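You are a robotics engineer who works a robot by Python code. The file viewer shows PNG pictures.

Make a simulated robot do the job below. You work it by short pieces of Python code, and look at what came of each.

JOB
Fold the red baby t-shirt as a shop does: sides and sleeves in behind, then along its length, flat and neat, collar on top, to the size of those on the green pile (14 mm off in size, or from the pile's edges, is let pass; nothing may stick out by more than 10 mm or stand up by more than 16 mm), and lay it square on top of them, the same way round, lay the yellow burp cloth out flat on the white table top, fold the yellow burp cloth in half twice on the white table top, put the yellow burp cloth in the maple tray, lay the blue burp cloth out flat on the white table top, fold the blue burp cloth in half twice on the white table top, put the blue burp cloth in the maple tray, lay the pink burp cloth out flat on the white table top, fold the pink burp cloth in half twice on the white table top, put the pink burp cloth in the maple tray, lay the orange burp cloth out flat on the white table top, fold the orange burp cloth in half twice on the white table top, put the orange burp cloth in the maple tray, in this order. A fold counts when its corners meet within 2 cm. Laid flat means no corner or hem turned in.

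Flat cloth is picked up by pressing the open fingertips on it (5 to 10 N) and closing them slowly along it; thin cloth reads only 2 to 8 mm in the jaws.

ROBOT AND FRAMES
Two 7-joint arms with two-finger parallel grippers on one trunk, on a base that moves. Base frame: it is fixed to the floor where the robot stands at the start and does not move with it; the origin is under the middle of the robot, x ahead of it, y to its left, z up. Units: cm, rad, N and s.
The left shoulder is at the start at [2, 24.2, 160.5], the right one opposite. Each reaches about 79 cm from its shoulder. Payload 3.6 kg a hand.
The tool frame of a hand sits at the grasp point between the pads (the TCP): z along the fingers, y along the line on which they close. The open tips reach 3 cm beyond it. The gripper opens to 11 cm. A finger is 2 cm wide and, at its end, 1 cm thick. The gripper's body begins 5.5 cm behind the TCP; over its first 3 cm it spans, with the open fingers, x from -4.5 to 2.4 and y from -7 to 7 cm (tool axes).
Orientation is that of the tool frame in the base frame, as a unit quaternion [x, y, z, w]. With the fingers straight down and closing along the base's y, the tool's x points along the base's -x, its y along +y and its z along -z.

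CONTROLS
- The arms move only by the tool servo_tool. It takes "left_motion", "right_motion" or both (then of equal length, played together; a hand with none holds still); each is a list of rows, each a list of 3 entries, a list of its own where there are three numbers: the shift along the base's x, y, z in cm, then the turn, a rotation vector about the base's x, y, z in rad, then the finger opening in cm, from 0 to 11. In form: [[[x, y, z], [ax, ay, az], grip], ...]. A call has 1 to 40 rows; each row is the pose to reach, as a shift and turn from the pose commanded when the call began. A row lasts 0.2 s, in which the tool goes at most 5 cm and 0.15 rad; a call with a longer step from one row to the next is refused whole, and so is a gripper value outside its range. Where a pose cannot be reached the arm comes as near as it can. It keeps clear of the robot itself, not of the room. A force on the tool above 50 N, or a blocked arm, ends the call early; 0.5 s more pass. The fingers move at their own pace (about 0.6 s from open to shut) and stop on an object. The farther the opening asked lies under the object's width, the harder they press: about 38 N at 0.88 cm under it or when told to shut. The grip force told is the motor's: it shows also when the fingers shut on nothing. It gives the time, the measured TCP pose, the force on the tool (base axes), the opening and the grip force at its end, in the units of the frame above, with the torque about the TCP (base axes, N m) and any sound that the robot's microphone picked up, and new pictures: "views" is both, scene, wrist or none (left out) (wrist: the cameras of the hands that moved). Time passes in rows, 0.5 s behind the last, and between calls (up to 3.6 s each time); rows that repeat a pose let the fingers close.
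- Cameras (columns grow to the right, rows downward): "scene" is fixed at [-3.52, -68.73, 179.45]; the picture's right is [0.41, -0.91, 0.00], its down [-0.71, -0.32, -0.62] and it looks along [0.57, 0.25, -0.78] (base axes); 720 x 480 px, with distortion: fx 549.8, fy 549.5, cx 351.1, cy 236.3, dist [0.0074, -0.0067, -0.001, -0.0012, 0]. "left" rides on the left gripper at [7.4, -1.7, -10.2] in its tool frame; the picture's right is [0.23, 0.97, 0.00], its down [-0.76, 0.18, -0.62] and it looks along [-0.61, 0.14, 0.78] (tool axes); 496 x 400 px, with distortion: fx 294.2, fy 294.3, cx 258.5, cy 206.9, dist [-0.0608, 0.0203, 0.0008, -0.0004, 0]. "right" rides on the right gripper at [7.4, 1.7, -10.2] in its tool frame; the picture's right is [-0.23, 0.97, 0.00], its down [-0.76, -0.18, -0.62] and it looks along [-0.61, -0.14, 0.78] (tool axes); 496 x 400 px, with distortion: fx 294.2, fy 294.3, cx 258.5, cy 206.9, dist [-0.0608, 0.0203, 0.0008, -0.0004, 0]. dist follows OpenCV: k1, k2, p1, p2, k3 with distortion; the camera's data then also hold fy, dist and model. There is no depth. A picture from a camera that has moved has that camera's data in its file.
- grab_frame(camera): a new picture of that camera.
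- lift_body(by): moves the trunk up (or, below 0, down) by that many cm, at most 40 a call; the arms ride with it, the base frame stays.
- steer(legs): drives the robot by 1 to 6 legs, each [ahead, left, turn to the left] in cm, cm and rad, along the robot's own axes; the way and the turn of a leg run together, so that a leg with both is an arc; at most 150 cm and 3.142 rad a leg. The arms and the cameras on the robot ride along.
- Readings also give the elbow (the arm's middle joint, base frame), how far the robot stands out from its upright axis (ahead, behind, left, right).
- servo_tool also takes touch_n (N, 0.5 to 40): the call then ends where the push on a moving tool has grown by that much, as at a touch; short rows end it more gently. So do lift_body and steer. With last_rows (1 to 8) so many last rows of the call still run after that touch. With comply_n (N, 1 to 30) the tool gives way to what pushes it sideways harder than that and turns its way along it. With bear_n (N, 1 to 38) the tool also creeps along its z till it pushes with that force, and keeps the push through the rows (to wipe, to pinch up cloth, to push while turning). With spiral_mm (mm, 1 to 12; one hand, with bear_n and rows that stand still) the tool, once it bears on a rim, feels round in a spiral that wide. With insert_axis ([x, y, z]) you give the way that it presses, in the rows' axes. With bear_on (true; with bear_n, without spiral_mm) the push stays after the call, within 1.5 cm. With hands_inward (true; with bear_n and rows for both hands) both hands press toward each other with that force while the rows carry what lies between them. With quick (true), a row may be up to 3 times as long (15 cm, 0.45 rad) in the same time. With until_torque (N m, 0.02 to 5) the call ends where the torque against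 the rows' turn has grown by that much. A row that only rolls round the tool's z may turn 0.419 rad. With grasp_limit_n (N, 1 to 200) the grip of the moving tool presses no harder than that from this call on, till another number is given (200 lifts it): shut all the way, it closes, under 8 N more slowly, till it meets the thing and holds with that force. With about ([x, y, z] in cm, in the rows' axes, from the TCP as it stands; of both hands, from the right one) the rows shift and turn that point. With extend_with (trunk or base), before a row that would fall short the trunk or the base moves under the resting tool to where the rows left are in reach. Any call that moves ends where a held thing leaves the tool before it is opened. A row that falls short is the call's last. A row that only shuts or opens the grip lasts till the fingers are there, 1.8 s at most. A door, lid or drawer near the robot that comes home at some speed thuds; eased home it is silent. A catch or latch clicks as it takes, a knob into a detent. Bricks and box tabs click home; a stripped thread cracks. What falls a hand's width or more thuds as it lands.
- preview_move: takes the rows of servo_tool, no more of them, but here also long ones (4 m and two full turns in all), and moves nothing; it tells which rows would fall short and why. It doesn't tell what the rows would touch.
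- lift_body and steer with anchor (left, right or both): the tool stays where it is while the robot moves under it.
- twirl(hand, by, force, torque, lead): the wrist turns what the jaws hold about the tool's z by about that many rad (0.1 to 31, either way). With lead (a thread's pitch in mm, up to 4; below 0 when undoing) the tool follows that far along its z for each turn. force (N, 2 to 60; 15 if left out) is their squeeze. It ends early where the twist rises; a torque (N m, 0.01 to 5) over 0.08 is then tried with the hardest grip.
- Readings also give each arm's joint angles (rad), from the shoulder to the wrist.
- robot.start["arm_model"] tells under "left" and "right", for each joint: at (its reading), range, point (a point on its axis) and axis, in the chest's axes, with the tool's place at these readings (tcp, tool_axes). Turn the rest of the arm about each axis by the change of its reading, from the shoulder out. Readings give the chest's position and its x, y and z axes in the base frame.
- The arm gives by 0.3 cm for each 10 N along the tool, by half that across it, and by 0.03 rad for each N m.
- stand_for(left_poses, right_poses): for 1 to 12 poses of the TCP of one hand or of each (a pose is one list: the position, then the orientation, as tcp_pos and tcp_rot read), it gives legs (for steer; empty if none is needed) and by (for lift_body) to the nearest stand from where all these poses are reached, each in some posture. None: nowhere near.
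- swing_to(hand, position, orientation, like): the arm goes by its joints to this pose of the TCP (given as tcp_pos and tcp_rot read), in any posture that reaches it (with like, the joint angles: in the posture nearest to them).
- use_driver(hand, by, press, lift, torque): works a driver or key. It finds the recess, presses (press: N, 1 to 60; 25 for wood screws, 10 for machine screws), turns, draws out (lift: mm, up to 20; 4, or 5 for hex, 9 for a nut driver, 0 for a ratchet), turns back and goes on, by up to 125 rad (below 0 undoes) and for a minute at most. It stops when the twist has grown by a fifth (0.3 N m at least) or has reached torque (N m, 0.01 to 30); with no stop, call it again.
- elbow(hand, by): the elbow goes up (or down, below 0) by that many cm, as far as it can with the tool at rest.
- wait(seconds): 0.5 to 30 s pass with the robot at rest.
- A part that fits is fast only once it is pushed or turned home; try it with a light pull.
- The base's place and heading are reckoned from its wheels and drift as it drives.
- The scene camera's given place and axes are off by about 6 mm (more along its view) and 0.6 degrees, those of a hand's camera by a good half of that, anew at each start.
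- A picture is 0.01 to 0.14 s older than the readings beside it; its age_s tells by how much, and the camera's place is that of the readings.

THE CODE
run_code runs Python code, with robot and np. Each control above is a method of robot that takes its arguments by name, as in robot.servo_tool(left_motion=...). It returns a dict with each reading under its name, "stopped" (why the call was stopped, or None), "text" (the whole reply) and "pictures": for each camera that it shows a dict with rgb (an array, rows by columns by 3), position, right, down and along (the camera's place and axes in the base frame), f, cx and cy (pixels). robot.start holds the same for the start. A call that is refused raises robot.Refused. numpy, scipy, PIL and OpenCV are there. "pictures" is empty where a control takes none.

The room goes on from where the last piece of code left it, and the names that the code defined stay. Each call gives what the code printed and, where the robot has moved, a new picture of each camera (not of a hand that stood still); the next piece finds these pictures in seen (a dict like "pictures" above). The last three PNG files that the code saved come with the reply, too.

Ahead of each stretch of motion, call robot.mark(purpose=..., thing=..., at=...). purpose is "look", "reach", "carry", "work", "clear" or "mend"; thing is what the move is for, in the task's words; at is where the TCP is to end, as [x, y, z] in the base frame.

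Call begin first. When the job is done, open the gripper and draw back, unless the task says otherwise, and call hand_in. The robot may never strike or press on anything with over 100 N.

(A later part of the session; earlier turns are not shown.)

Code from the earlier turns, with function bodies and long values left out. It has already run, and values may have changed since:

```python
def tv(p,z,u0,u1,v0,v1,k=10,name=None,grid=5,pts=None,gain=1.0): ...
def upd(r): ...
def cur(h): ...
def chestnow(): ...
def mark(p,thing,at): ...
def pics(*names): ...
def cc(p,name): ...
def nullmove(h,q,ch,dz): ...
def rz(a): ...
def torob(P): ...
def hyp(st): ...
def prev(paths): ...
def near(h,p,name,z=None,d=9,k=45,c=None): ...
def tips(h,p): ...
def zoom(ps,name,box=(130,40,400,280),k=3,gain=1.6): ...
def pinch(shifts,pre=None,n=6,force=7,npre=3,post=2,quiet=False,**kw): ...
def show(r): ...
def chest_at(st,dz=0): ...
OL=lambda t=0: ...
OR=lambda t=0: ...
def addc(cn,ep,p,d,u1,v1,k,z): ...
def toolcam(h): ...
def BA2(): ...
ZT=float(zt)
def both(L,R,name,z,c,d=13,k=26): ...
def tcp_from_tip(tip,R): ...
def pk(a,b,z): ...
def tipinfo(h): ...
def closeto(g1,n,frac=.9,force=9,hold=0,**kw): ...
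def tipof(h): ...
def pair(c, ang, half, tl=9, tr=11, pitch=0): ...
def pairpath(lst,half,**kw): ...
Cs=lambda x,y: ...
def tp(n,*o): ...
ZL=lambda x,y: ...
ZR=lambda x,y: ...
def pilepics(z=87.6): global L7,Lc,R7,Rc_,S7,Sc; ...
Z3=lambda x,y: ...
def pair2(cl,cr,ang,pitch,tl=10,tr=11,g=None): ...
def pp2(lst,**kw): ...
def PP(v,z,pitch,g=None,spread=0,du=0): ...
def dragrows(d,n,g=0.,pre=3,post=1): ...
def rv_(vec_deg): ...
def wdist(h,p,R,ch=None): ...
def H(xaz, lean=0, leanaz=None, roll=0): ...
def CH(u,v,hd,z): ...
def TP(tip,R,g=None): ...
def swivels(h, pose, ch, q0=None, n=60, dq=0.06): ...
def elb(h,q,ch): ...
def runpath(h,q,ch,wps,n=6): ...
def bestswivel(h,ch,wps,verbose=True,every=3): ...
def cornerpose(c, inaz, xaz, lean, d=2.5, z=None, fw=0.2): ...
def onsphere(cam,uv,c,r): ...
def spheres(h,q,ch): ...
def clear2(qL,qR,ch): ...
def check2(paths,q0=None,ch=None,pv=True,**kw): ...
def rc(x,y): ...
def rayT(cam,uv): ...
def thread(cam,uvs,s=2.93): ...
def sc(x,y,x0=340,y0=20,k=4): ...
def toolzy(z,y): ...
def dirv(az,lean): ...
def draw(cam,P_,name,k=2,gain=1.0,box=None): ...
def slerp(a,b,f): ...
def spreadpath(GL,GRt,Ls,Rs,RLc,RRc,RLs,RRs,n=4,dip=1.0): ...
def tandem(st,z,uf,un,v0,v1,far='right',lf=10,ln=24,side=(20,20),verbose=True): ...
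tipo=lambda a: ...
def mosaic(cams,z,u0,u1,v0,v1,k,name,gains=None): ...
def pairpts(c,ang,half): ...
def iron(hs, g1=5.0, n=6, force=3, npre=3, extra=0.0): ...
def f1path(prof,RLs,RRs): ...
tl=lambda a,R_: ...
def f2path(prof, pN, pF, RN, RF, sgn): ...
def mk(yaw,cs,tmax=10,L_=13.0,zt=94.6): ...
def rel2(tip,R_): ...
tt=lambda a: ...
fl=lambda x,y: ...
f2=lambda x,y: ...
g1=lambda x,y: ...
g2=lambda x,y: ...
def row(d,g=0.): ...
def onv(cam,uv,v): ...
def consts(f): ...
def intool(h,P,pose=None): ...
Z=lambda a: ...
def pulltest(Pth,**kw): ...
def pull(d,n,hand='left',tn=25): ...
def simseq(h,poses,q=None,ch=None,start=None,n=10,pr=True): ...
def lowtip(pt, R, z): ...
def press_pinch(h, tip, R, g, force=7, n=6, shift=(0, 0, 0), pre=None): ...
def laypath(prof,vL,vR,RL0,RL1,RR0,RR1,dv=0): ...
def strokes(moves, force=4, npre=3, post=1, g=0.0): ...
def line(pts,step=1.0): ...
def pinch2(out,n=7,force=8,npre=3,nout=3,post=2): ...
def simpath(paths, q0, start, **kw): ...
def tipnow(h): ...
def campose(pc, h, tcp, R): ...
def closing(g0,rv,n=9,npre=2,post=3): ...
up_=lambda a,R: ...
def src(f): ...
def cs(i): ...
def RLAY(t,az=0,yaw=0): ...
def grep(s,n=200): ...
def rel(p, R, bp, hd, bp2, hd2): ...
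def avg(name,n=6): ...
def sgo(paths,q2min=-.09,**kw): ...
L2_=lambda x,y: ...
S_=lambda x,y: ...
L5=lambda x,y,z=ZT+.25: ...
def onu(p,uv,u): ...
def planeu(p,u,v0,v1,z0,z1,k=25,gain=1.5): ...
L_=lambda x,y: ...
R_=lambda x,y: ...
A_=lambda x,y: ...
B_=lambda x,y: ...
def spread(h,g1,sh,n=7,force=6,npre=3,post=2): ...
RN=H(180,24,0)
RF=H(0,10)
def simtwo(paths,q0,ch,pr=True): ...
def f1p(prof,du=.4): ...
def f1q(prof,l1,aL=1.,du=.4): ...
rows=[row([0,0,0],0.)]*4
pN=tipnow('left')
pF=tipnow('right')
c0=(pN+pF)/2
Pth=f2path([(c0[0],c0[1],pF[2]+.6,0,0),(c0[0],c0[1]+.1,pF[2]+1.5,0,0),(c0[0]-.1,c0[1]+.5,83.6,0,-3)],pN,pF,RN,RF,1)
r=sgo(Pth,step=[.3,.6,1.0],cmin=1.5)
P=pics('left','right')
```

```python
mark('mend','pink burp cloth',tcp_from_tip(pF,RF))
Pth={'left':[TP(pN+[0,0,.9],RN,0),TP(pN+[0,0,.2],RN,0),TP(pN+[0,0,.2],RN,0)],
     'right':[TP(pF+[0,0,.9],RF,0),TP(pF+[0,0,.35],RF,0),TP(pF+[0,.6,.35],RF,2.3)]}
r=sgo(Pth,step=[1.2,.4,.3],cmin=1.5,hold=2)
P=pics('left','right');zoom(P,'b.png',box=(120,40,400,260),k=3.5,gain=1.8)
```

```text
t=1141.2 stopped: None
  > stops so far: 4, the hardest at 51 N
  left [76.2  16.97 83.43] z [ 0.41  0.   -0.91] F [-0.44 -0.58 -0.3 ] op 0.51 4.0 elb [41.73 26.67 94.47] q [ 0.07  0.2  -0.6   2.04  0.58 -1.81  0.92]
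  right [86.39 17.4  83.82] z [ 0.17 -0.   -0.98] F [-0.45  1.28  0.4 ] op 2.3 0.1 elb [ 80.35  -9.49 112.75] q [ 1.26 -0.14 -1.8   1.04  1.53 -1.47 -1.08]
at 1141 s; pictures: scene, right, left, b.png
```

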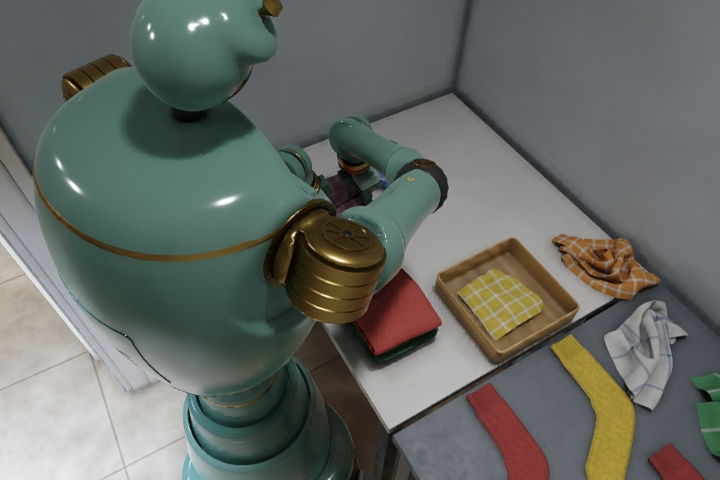

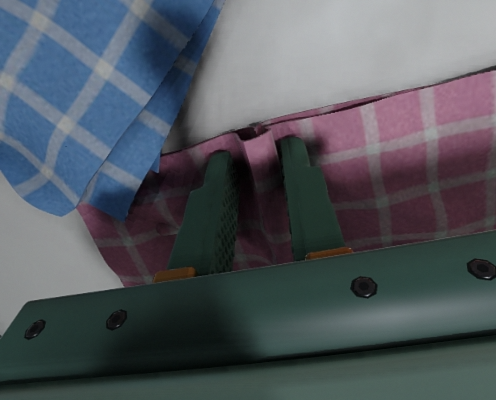

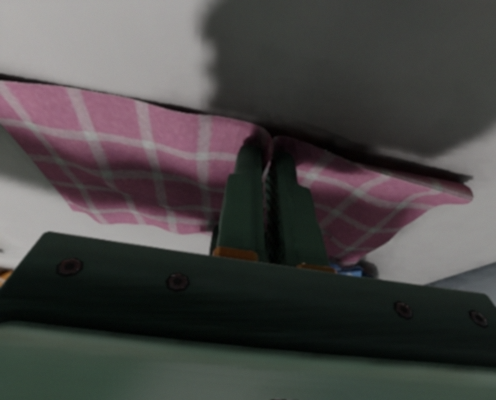

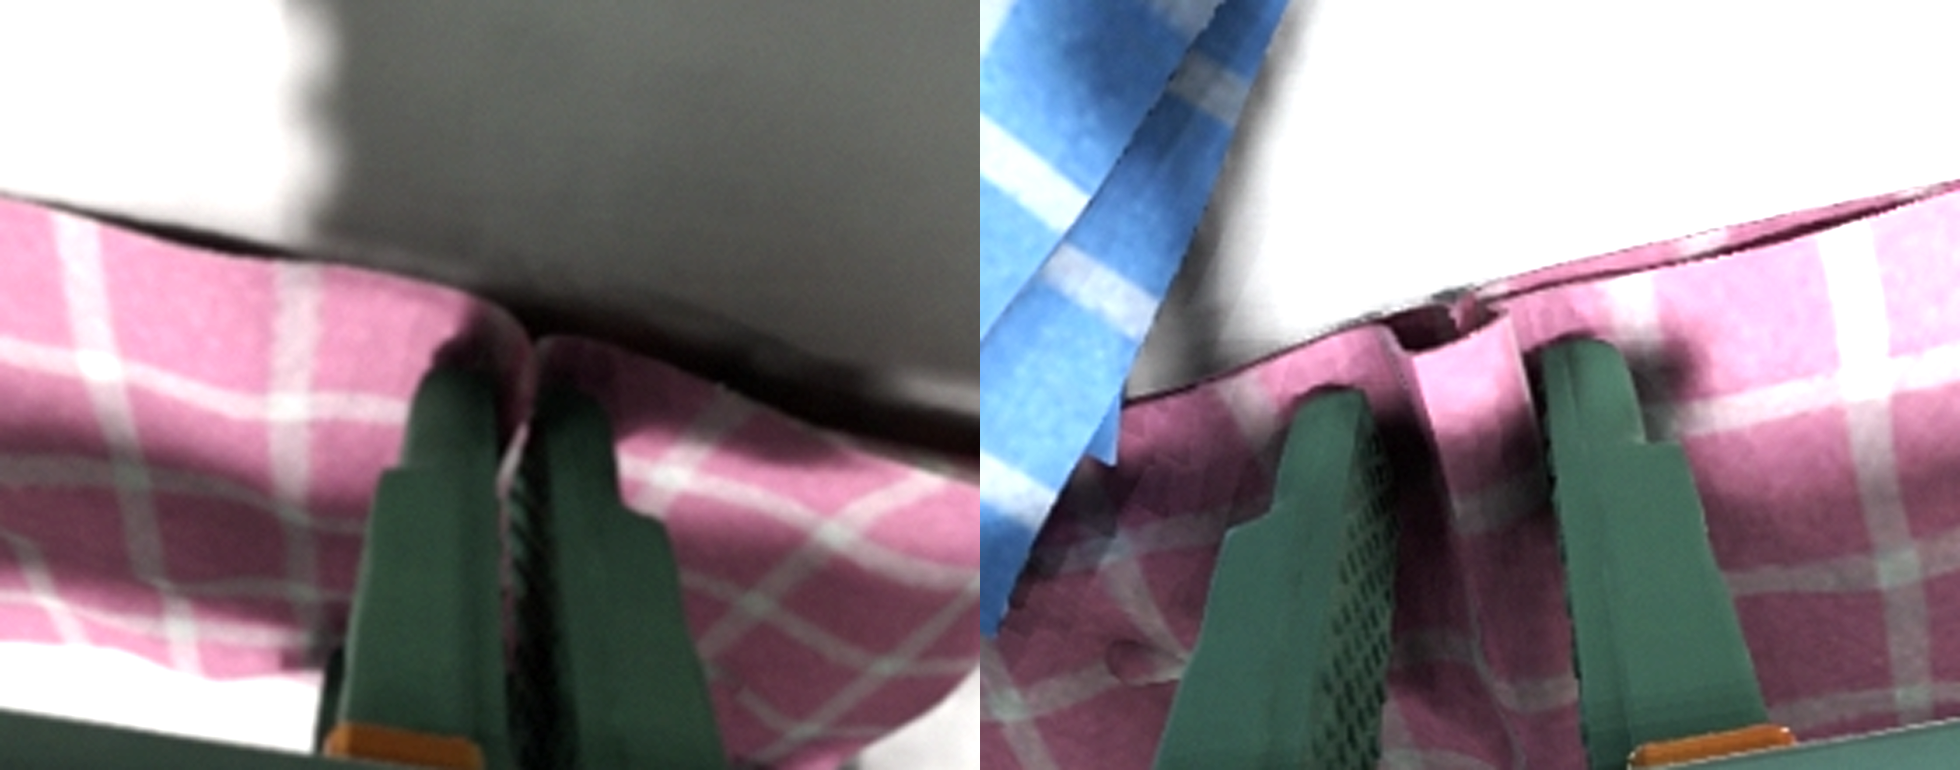

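```python
r=pinch({'right':[0,-.25,0]},pre={'right':[0,0,-.3]},n=6,force=10.5,post=2)
P=pics('right');zoom(P,'b.png',box=(150,60,370,240),k=5,gain=1.8);print(tipnow('right'))
```

```text
t=1144.2 stopped: None
  > stops so far: 4, the hardest at 51 N
  left [76.15 16.97 83.45] z [ 0.41  0.   -0.91] F [-0.08 -0.06 -0.2 ] op 0.51 4.3 elb [41.73 26.67 94.47] q [ 0.07  0.2  -0.6   2.03  0.58 -1.81  0.92]
  right [86.39 17.24 83.35] z [ 0.18  0.01 -0.98] F [-1.54  2.09 10.3 ] op 0.92 37.7 elb [ 80.67  -9.91 112.76] q [ 1.25 -0.13 -1.8   1.05  1.5  -1.45 -1.09]
[86.94 17.26 80.4 ]
at 1145 s; pictures: scene, right, b.png
```

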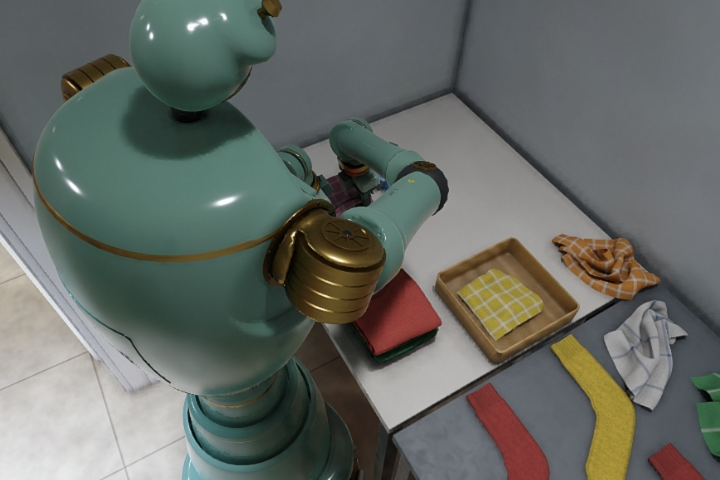

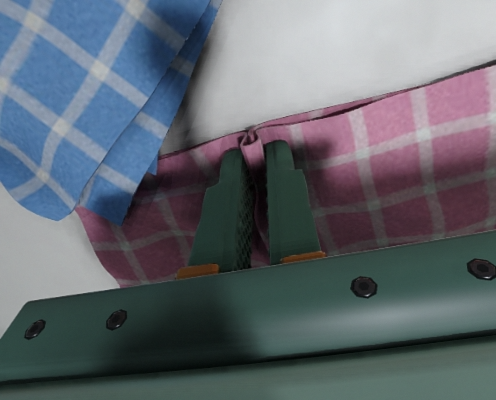

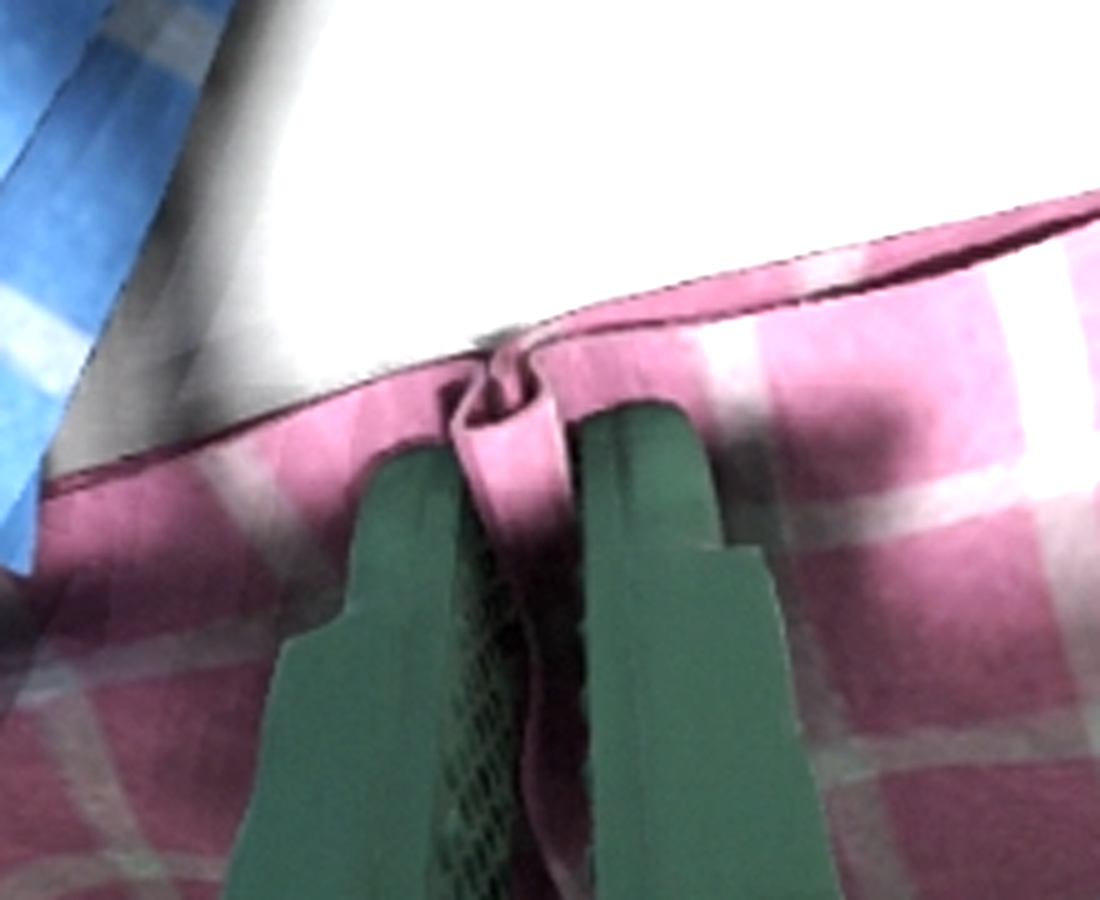

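```python
t=tipnow('right')
Pth={'right':[TP(t+[0,0,.4],RF,0),TP(t+[0,0,.6],RF,1.5),TP(t+[0,.2,1.1],RF,2.0),TP(t+[0,.5,1.1],RF,3.4)]}
r=sgo(Pth,step=.4,cmin=1.5,hold=1,quiet=True)
R0=avg('right',4);zoom([R0],'b.png',box=(130,60,390,240),k=5,gain=1.8);print(tipnow('right'))
tv(cc(R0,'right'),ZT+.6,82,91,9,26,80,'m.png',grid=1,gain=1.8);
```

```text
[87.08 17.76 81.16]
at 1149 s; pictures: scene, right, b.png, m.png
```

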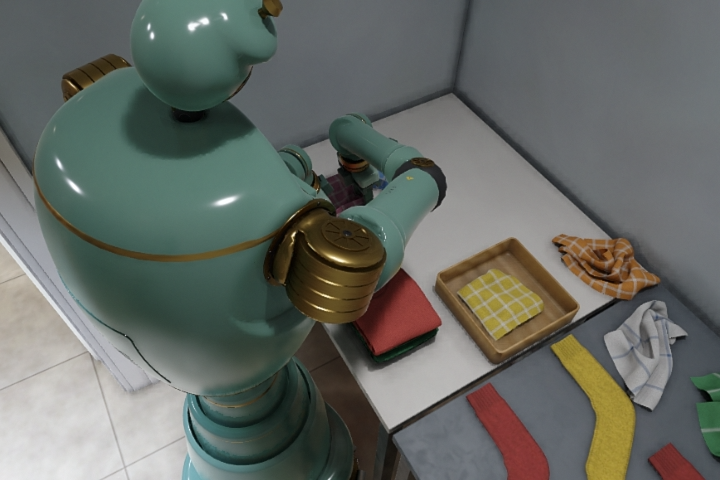

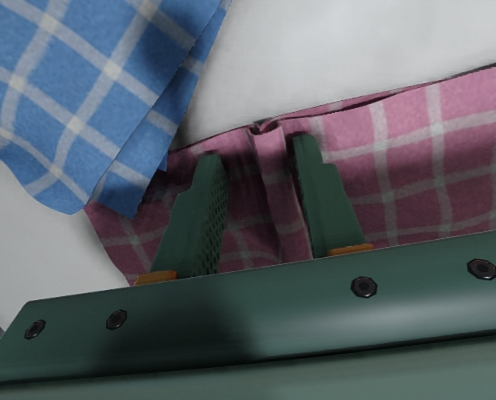

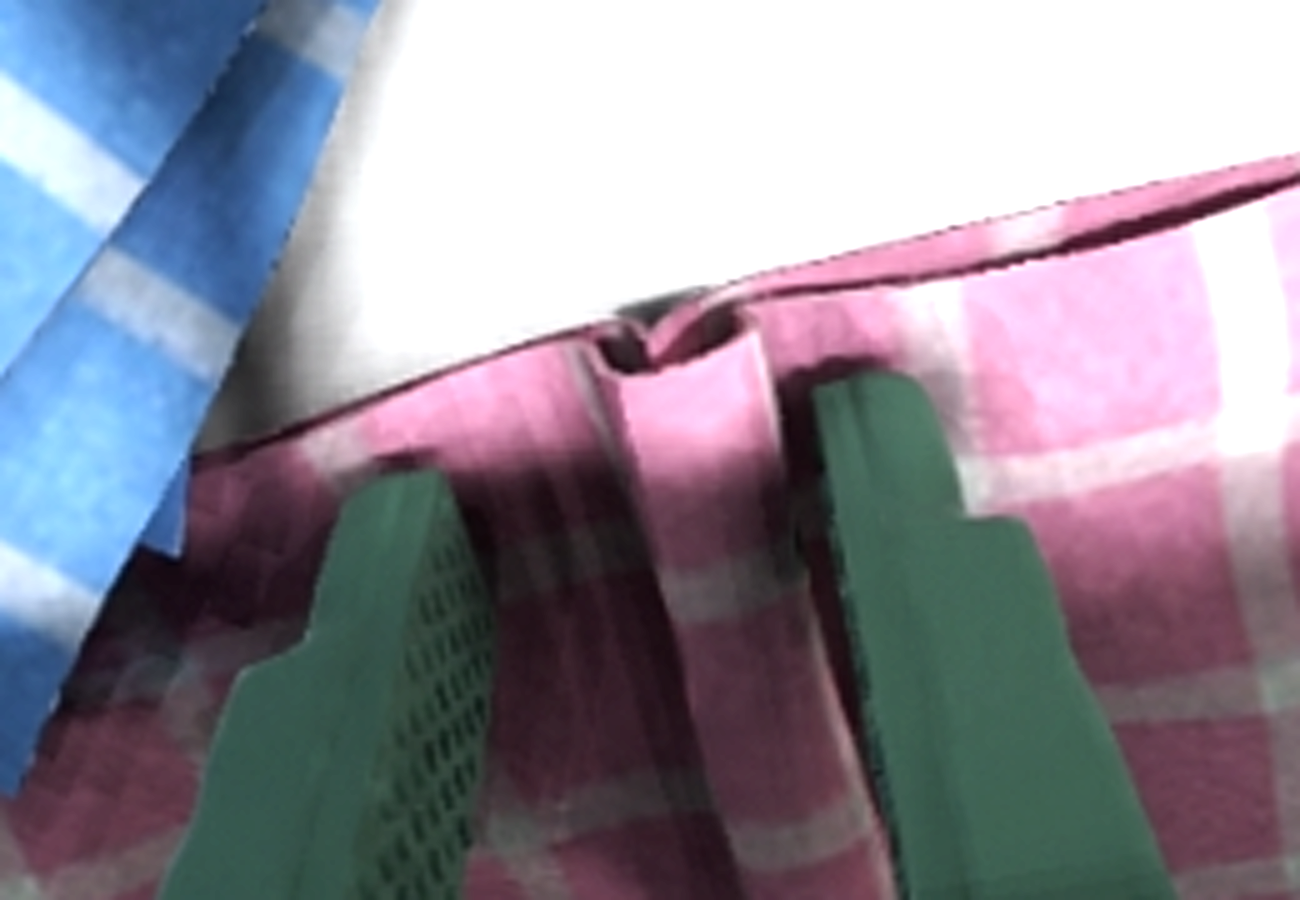

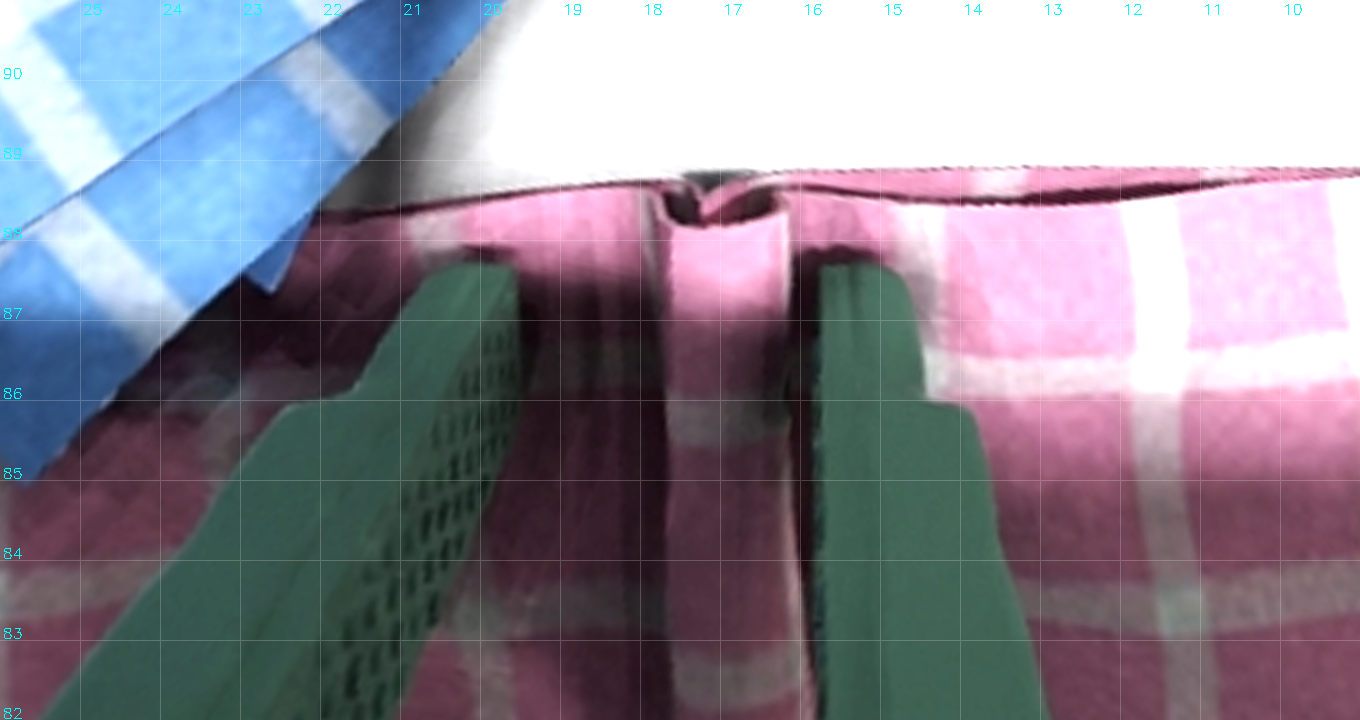

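```python
r=pinch({'right':[0,-.55,0]},pre={'right':[-.1,0,-.65]},n=8,force=10.5,post=2)
R0=avg('right',3);zoom([R0],'b.png',box=(150,60,370,240),k=5,gain=1.8);print(tipnow('right'))
```

```text
t=1157.1 stopped: None
  > stops so far: 4, the hardest at 51 N
  left [76.16 16.97 83.45] z [ 0.41  0.   -0.91] F [ 0.38  0.66 -0.6 ] op 0.51 3.8 elb [41.73 26.67 94.47] q [ 0.07  0.2  -0.6   2.04  0.58 -1.81  0.92]
  right [86.47 17.22 83.21] z [ 0.17 -0.   -0.98] F [ 0.79  1.95 10.6 ] op 0.46 8.5 elb [ 80.26  -9.63 112.3 ] q [ 1.24 -0.14 -1.79  1.03  1.52 -1.47 -1.09]
[86.99 17.22 80.26]
at 1158 s; pictures: scene, right, b.png
```

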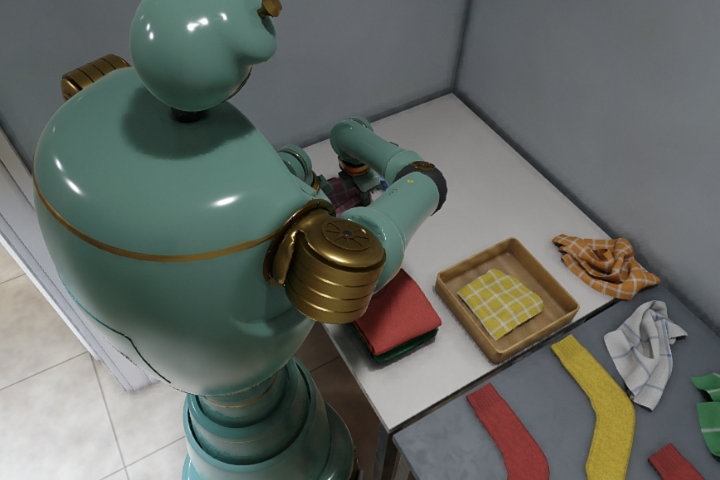

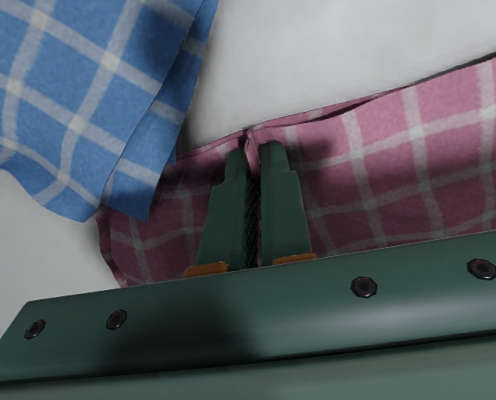

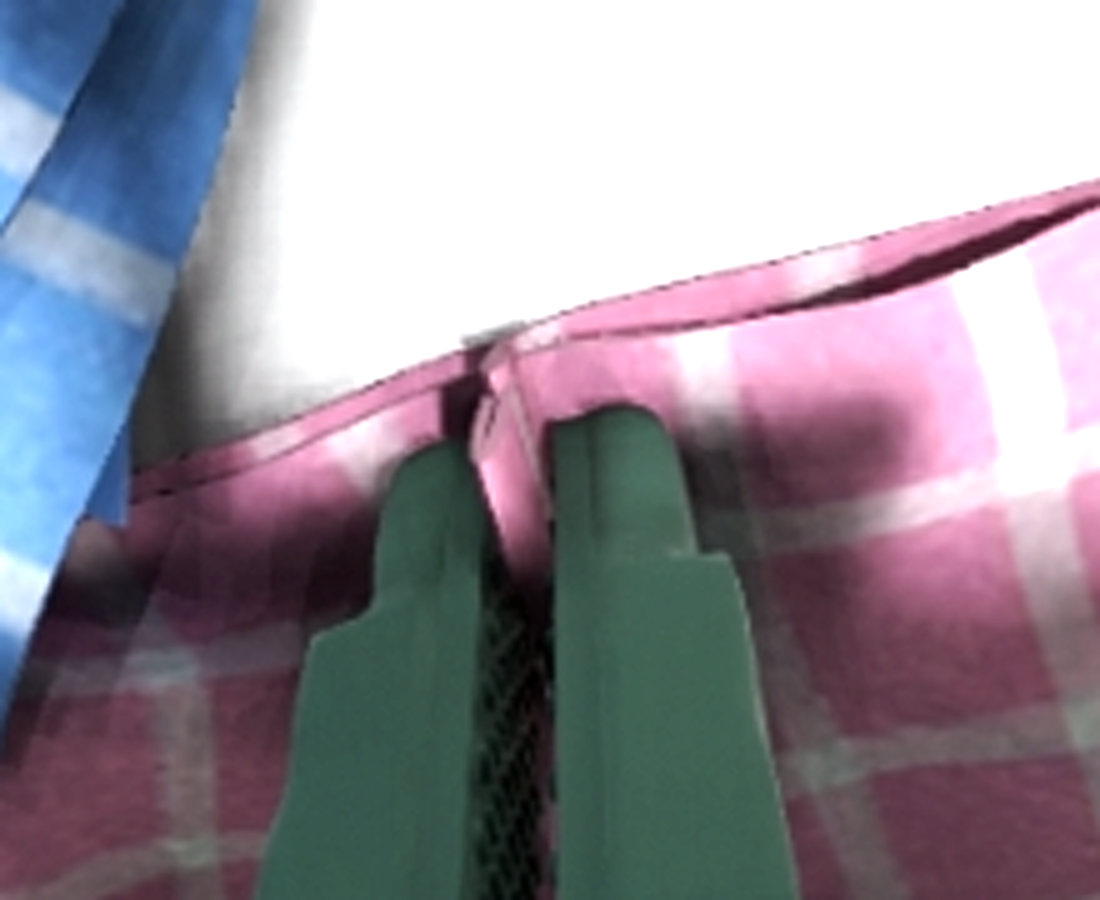

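```python
mark('work','pink burp cloth',cur('left')[0]+[0,8,13])
pF=tipnow('right')+[0,0,.1];pN=tipnow('left')-[0,0,.15];c0=(pN+pF)/2;print(pN,pF)
Pth=f2path([(c0[0],c0[1],pF[2]+.35,0,0),(c0[0],c0[1]+.1,pF[2]+1.3,0,0),(c0[0]-.1,c0[1]+.9,84.6,0,-4)],pN,pF,RN,RF,1)
r=sgo(Pth,step=[.2,.5,1.2],cmin=1.5)
P=pics('left','right');zoom(P,'b.png',box=(60,20,460,320),k=2.4,gain=1.8)
```

```text
[77.38 16.97 80.56] [86.99 17.22 80.36]
t=1160.2 stopped: None
  > stops so far: 4, the hardest at 51 N
  left [75.96 17.62 87.81] z [ 0.41  0.06 -0.91] F [ 0.76  0.31 -0.5 ] op 0.51 4.6 elb [42.85 25.28 94.37] q [ 0.08  0.14 -0.57  2.14  0.62 -2.06  0.96]
  right [86.43 17.68 87.3 ] z [ 0.17  0.06 -0.98] F [-0.23 -1.04 -0.5 ] op 0.41 7.1 elb [ 82.06 -11.24 114.26] q [ 1.31 -0.06 -1.75  1.2   1.54 -1.5  -1.02]
at 1161 s; pictures: scene, right, left, b.png
```

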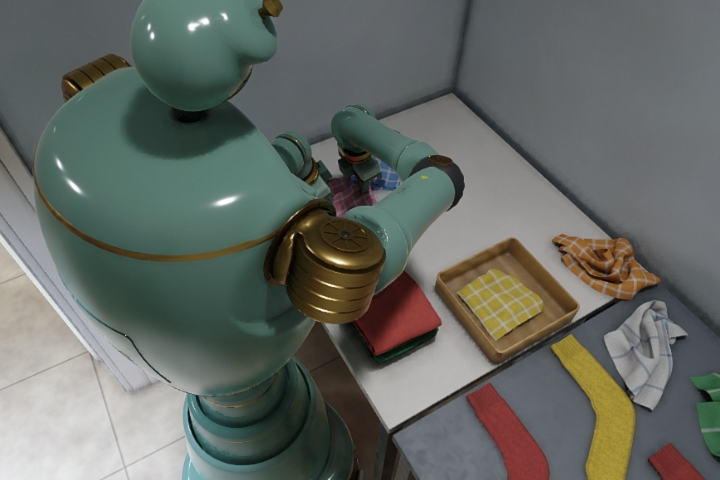

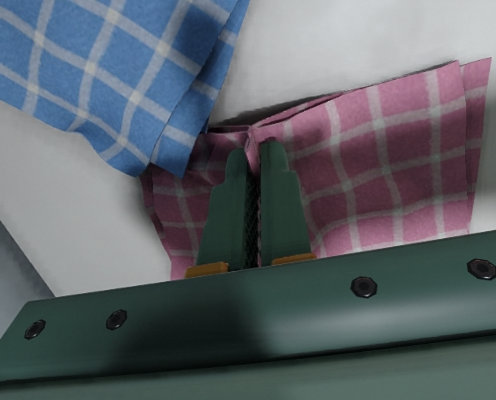

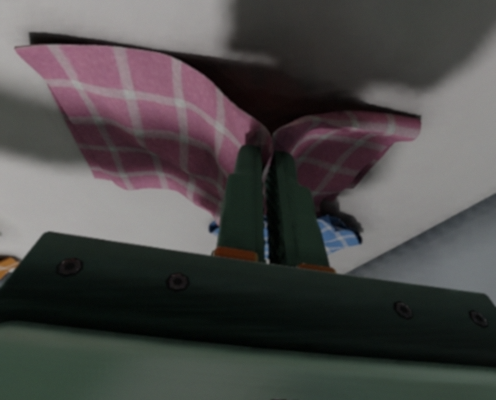

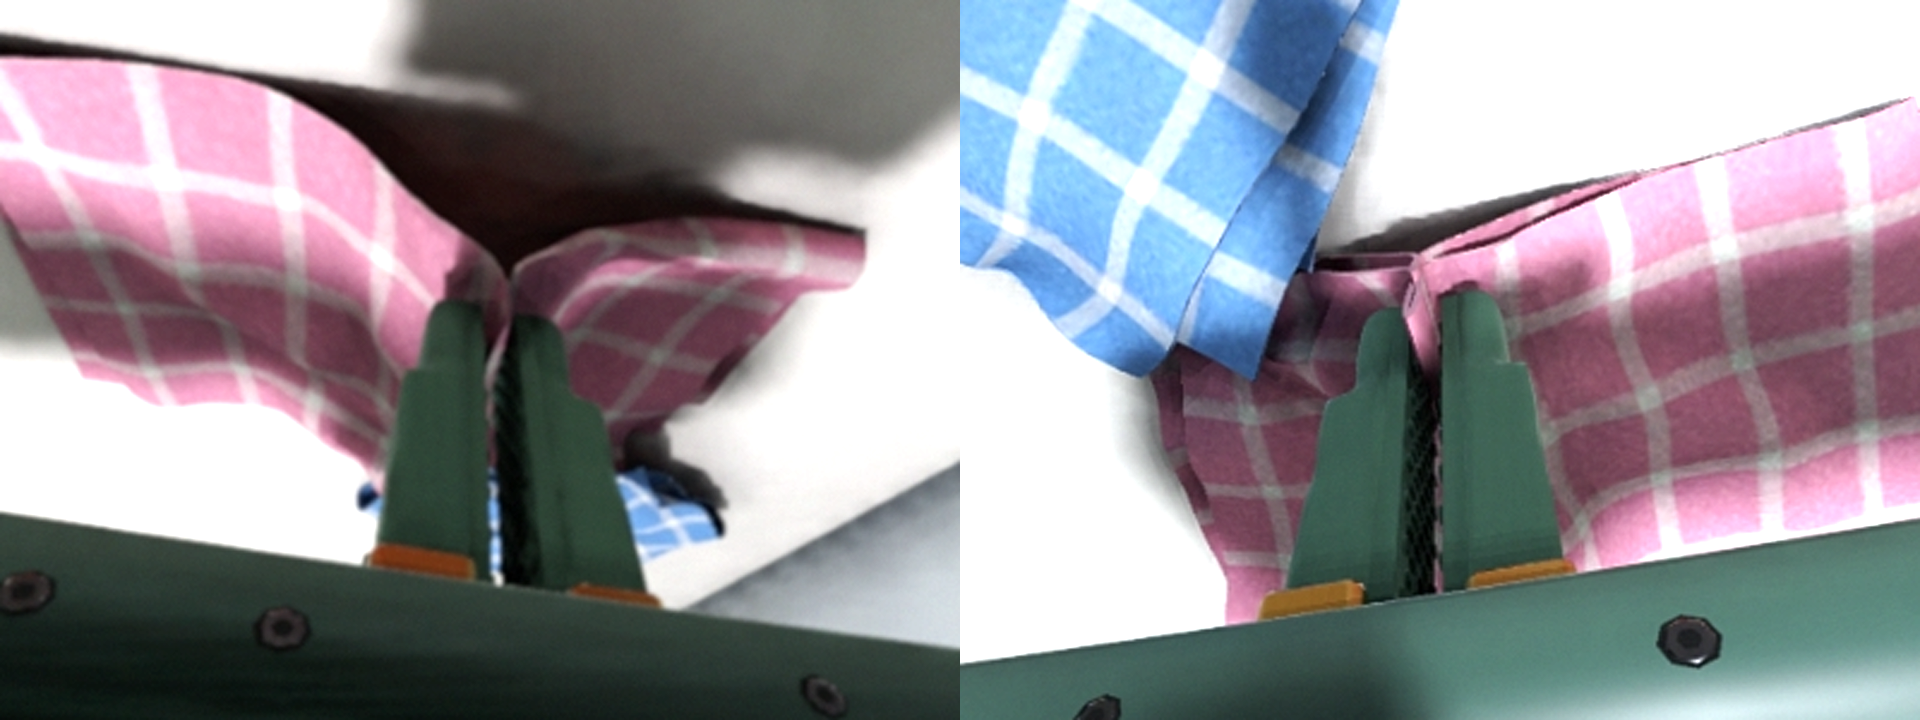

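```python
uc=c0[0]
profA=[(uc-.3,19.6,87.8,0,-10),(uc-.6,22.6,91.5,0,-20),(uc-.9,25,94.4,0,-28)]
Pth=f2path(profA,pN,pF,RN,RF,1);q=check2(Pth,pv=False)
profB=[(uc-.9,23.4,93.3,0,-33),(uc-.9,21.3,91.2,0,-36),(uc-.9,18.5,88.8,0,-38),(uc-.9,15.5,86.1,0,-38),(uc-.9,12.6,83.5,0,-38),(uc-.9,10.6,81.9,0,-38),(uc-.9,9.6,81.45,0,-38)]
simtwo(f2path(profB,pN,pF,RN,RF,1),q,chestnow())
r=sgo(Pth,step=2.4,cmin=1.5)
P=pics('scene','left','right');zoom(P[1:],'b.png',box=(60,0,460,300),k=2.4,gain=1.8);zoom([P[0]],'a.png',box=(280,110,440,250),k=7,gain=1.8)
```

```text
left q_end [ 0.16  0.04 -0.58  2.31  0.52 -2.59  0.93] elb [46.  22.8 94.5] | arm max v 30.7, elbow min z 94.3, q2min 0.04 q4min 2.16 q6 -2.59..-2.12 err 0.0
  right q_end [ 1.36  0.04 -1.59  1.45  1.34 -1.25 -0.94] elb [ 83.9 -13.8 116.2] | arm max v 27.4, elbow min z 114.7, q2min -0.05 q4min 1.24 q6 -1.49..-1.25 err 0.0
  clearance 2.7 (19, 13) row 2
   l [75.3 21.8 95.8] q [ 0.16  0.06 -0.71  2.24  0.41 -2.57  0.99] elb [46. 23. 94.] maxv 29.2 marg 0.21 q4min 2.24 err 0.0
   l [75.3 19.6 93.6] q [ 0.17  0.07 -0.82  2.15  0.32 -2.53  1.06] elb [46. 23. 94.] maxv 29.3 marg 0.28 q4min 2.15 err 0.0
   l [75.3 16.7 91.2] q [ 0.17  0.05 -0.91  2.03  0.25 -2.49  1.14] elb [46. 22. 94.] maxv 29.1 marg 0.34 q4min 2.03 err 0.0
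   l [75.3 13.7 88.5] q [ 0.18  0.01 -0.99  1.9   0.2  -2.43  1.21] elb [46. 21. 94.] maxv 28.2 marg 0.38 q4min 1.90 err 0.0
   l [75.3 10.8 85.9] q [ 0.19 -0.03 -1.05  1.77  0.16 -2.37  1.28] elb [47. 20. 95.] maxv 27.6 marg 0.37 q4min 1.77 err 0.0
   l [75.3  8.8 84.3] q [ 0.2  -0.07 -1.09  1.67  0.14 -2.33  1.32] elb [47. 19. 95.] maxv 27.2 marg 0.33 q4min 1.67 err 0.0
   l [75.3  7.8 83.8] q [ 0.2  -0.09 -1.1   1.63  0.13 -2.32  1.34] elb [48. 18. 95.] maxv 26.9 marg 0.31 q4min 1.63 err 0.0
   r [85.6 21.9 95.8] q [ 1.3   0.14 -1.59  1.56  1.21 -1.15 -0.93] elb [ 84. -17. 114.] maxv 27.1 marg 0.45 q4min 1.46 err 0.0
   r [85.6 19.7 93.6] q [ 1.23  0.22 -1.59  1.63  1.09 -1.06 -0.94] elb [ 84. -20. 112.] maxv 24.8 marg 0.55 q4min 1.57 err 0.0
   r [85.6 16.8 91.1] q [ 1.16  0.32 -1.6   1.69  0.99 -0.98 -0.96] elb [ 84. -23. 111.] maxv 22.6 marg 0.64 q4min 1.64 err 0.0
   r [85.6 13.8 88.4] q [ 1.11  0.4  -1.62  1.72  0.91 -0.91 -0.99] elb [ 83. -26. 110.] maxv 19.7 marg 0.73 q4min 1.69 err 0.0
   r [85.6 10.9 85.8] q [ 1.06  0.47 -1.64  1.73  0.85 -0.84 -1.03] elb [ 82. -28. 109.] maxv 16.7 marg 0.78 q4min 1.72 err 0.0
   r [85.6  8.9 84.2] q [ 1.02  0.52 -1.65  1.74  0.8  -0.79 -1.05] elb [ 81. -30. 108.] maxv 13.9 marg 0.78 q4min 1.73 err 0.0
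   r [85.6  7.9 83.8] q [ 1.01  0.55 -1.65  1.75  0.79 -0.77 -1.06] elb [ 81. -31. 108.] maxv 12.0 marg 0.77 q4min 1.74 err 0.0
   clear [np.float64(2.7), np.float64(2.7), np.float64(2.7), np.float64(2.7), np.float64(2.7), np.float64(2.7), np.float64(2.7)]
t=1168.0 stopped: None
  > stops so far: 4, the hardest at 51 N
  left [75.22 23.61 96.77] z [ 0.4   0.43 -0.81] F [ 0.36  0.02 -0.4 ] op 0.28 38.3 elb [45.92 22.66 94.44] q [ 0.15  0.04 -0.58  2.3   0.51 -2.58  0.93]
  right [85.74 23.77 96.97] z [ 0.17  0.46 -0.87] F [-0.18 -0.26 -0.7 ] op 0.41 7.4 elb [ 83.75 -13.61 115.97] q [ 1.35  0.03 -1.58  1.43  1.34 -1.26 -0.96]
at 1169 s; pictures: scene, right, left, b.png, a.png
```

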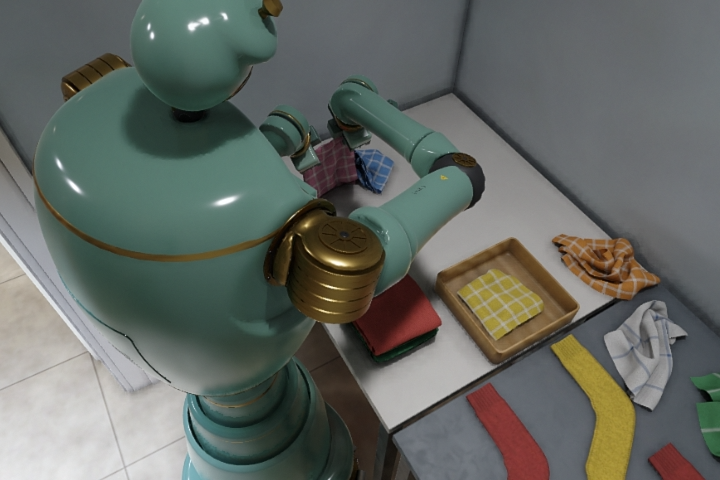

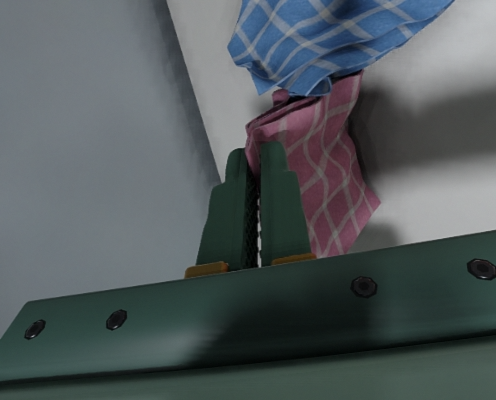

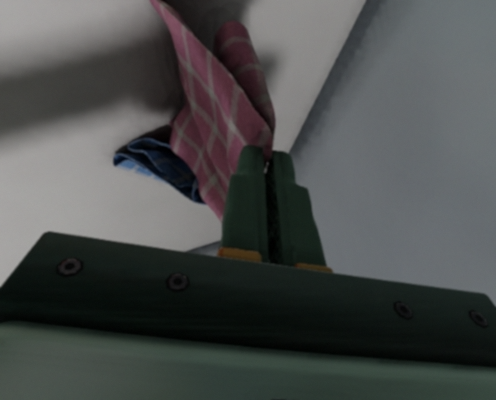

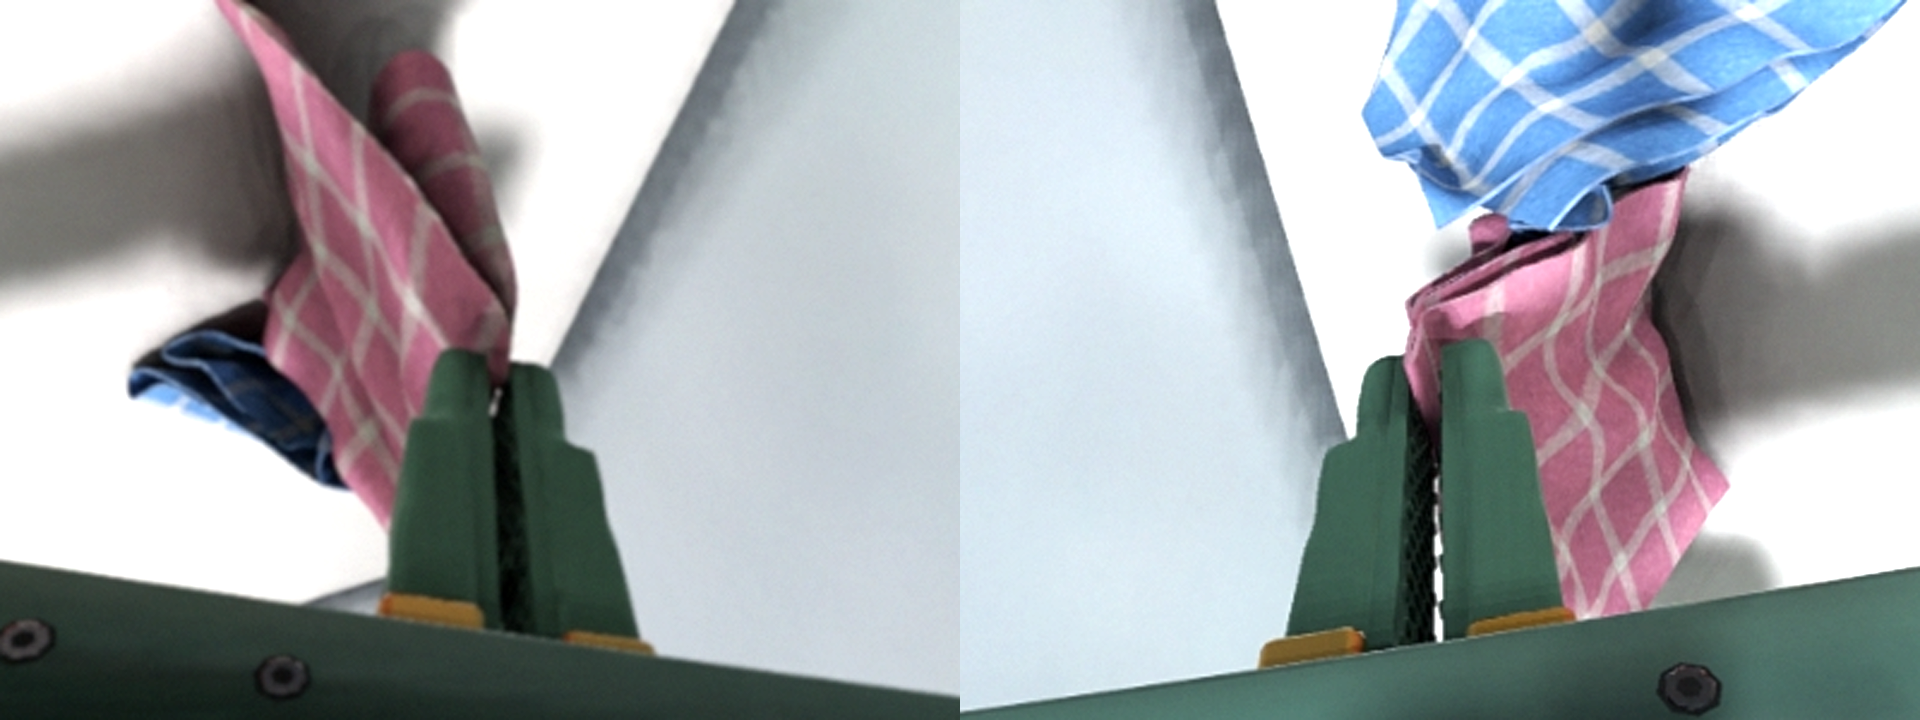

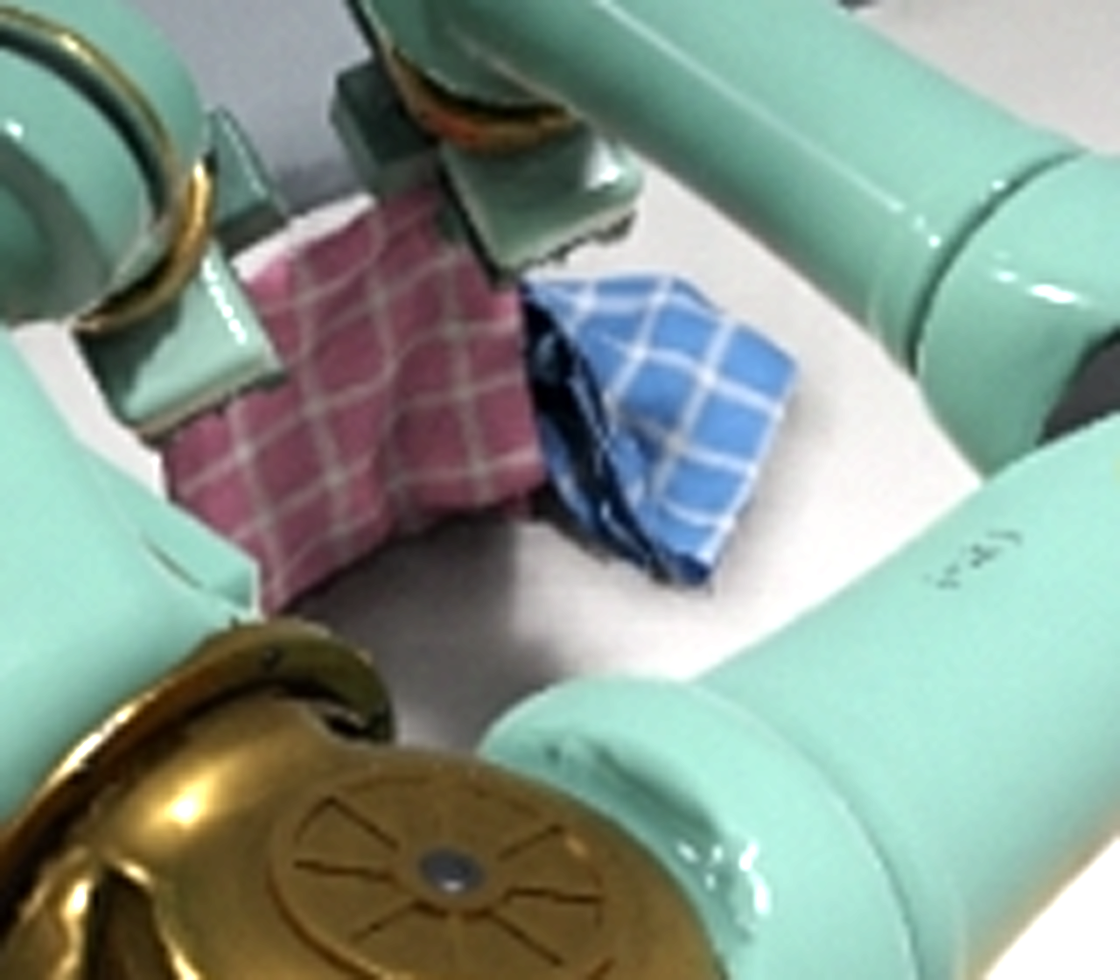

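```python
S0,L0,R0=avg('scene',10),avg('left',6),avg('right',6)
ps,pl,pr=cc(S0,'scene'),cc(L0,'left'),cc(R0,'right')
tp('near corner',(pr,(380.5,202.5)),(ps,(280+268/7,110+618/7)))
tp('near corner',(pr,(380.5,202.5)),(pl,(149,-2)))
tp('far corner',(pr,(363,71)),(ps,(280+545/7,110+480/7)))
tp('far corner',(pr,(363,71)),(pl,(171,142)))
zoom([S0],'a.png',box=(300,125,400,205),k=13,gain=2.0);zoom([R0],'b.png',box=(220,30,400,260),k=5,gain=2.0);zoom([L0],'c.png',box=(100,0,300,230),k=5,gain=2.4)
```

```text
near corner [76.72 22.14 81.91] [0.06, 0.06]
near corner [75.93 22.4  80.51] [0.02, 0.02]
far corner [87.99 22.75 82.36] [0.0, 0.0]
far corner [88.06 22.71 82.84] [0.08, 0.08]
at 1169 s; pictures: a.png, b.png, c.png
```

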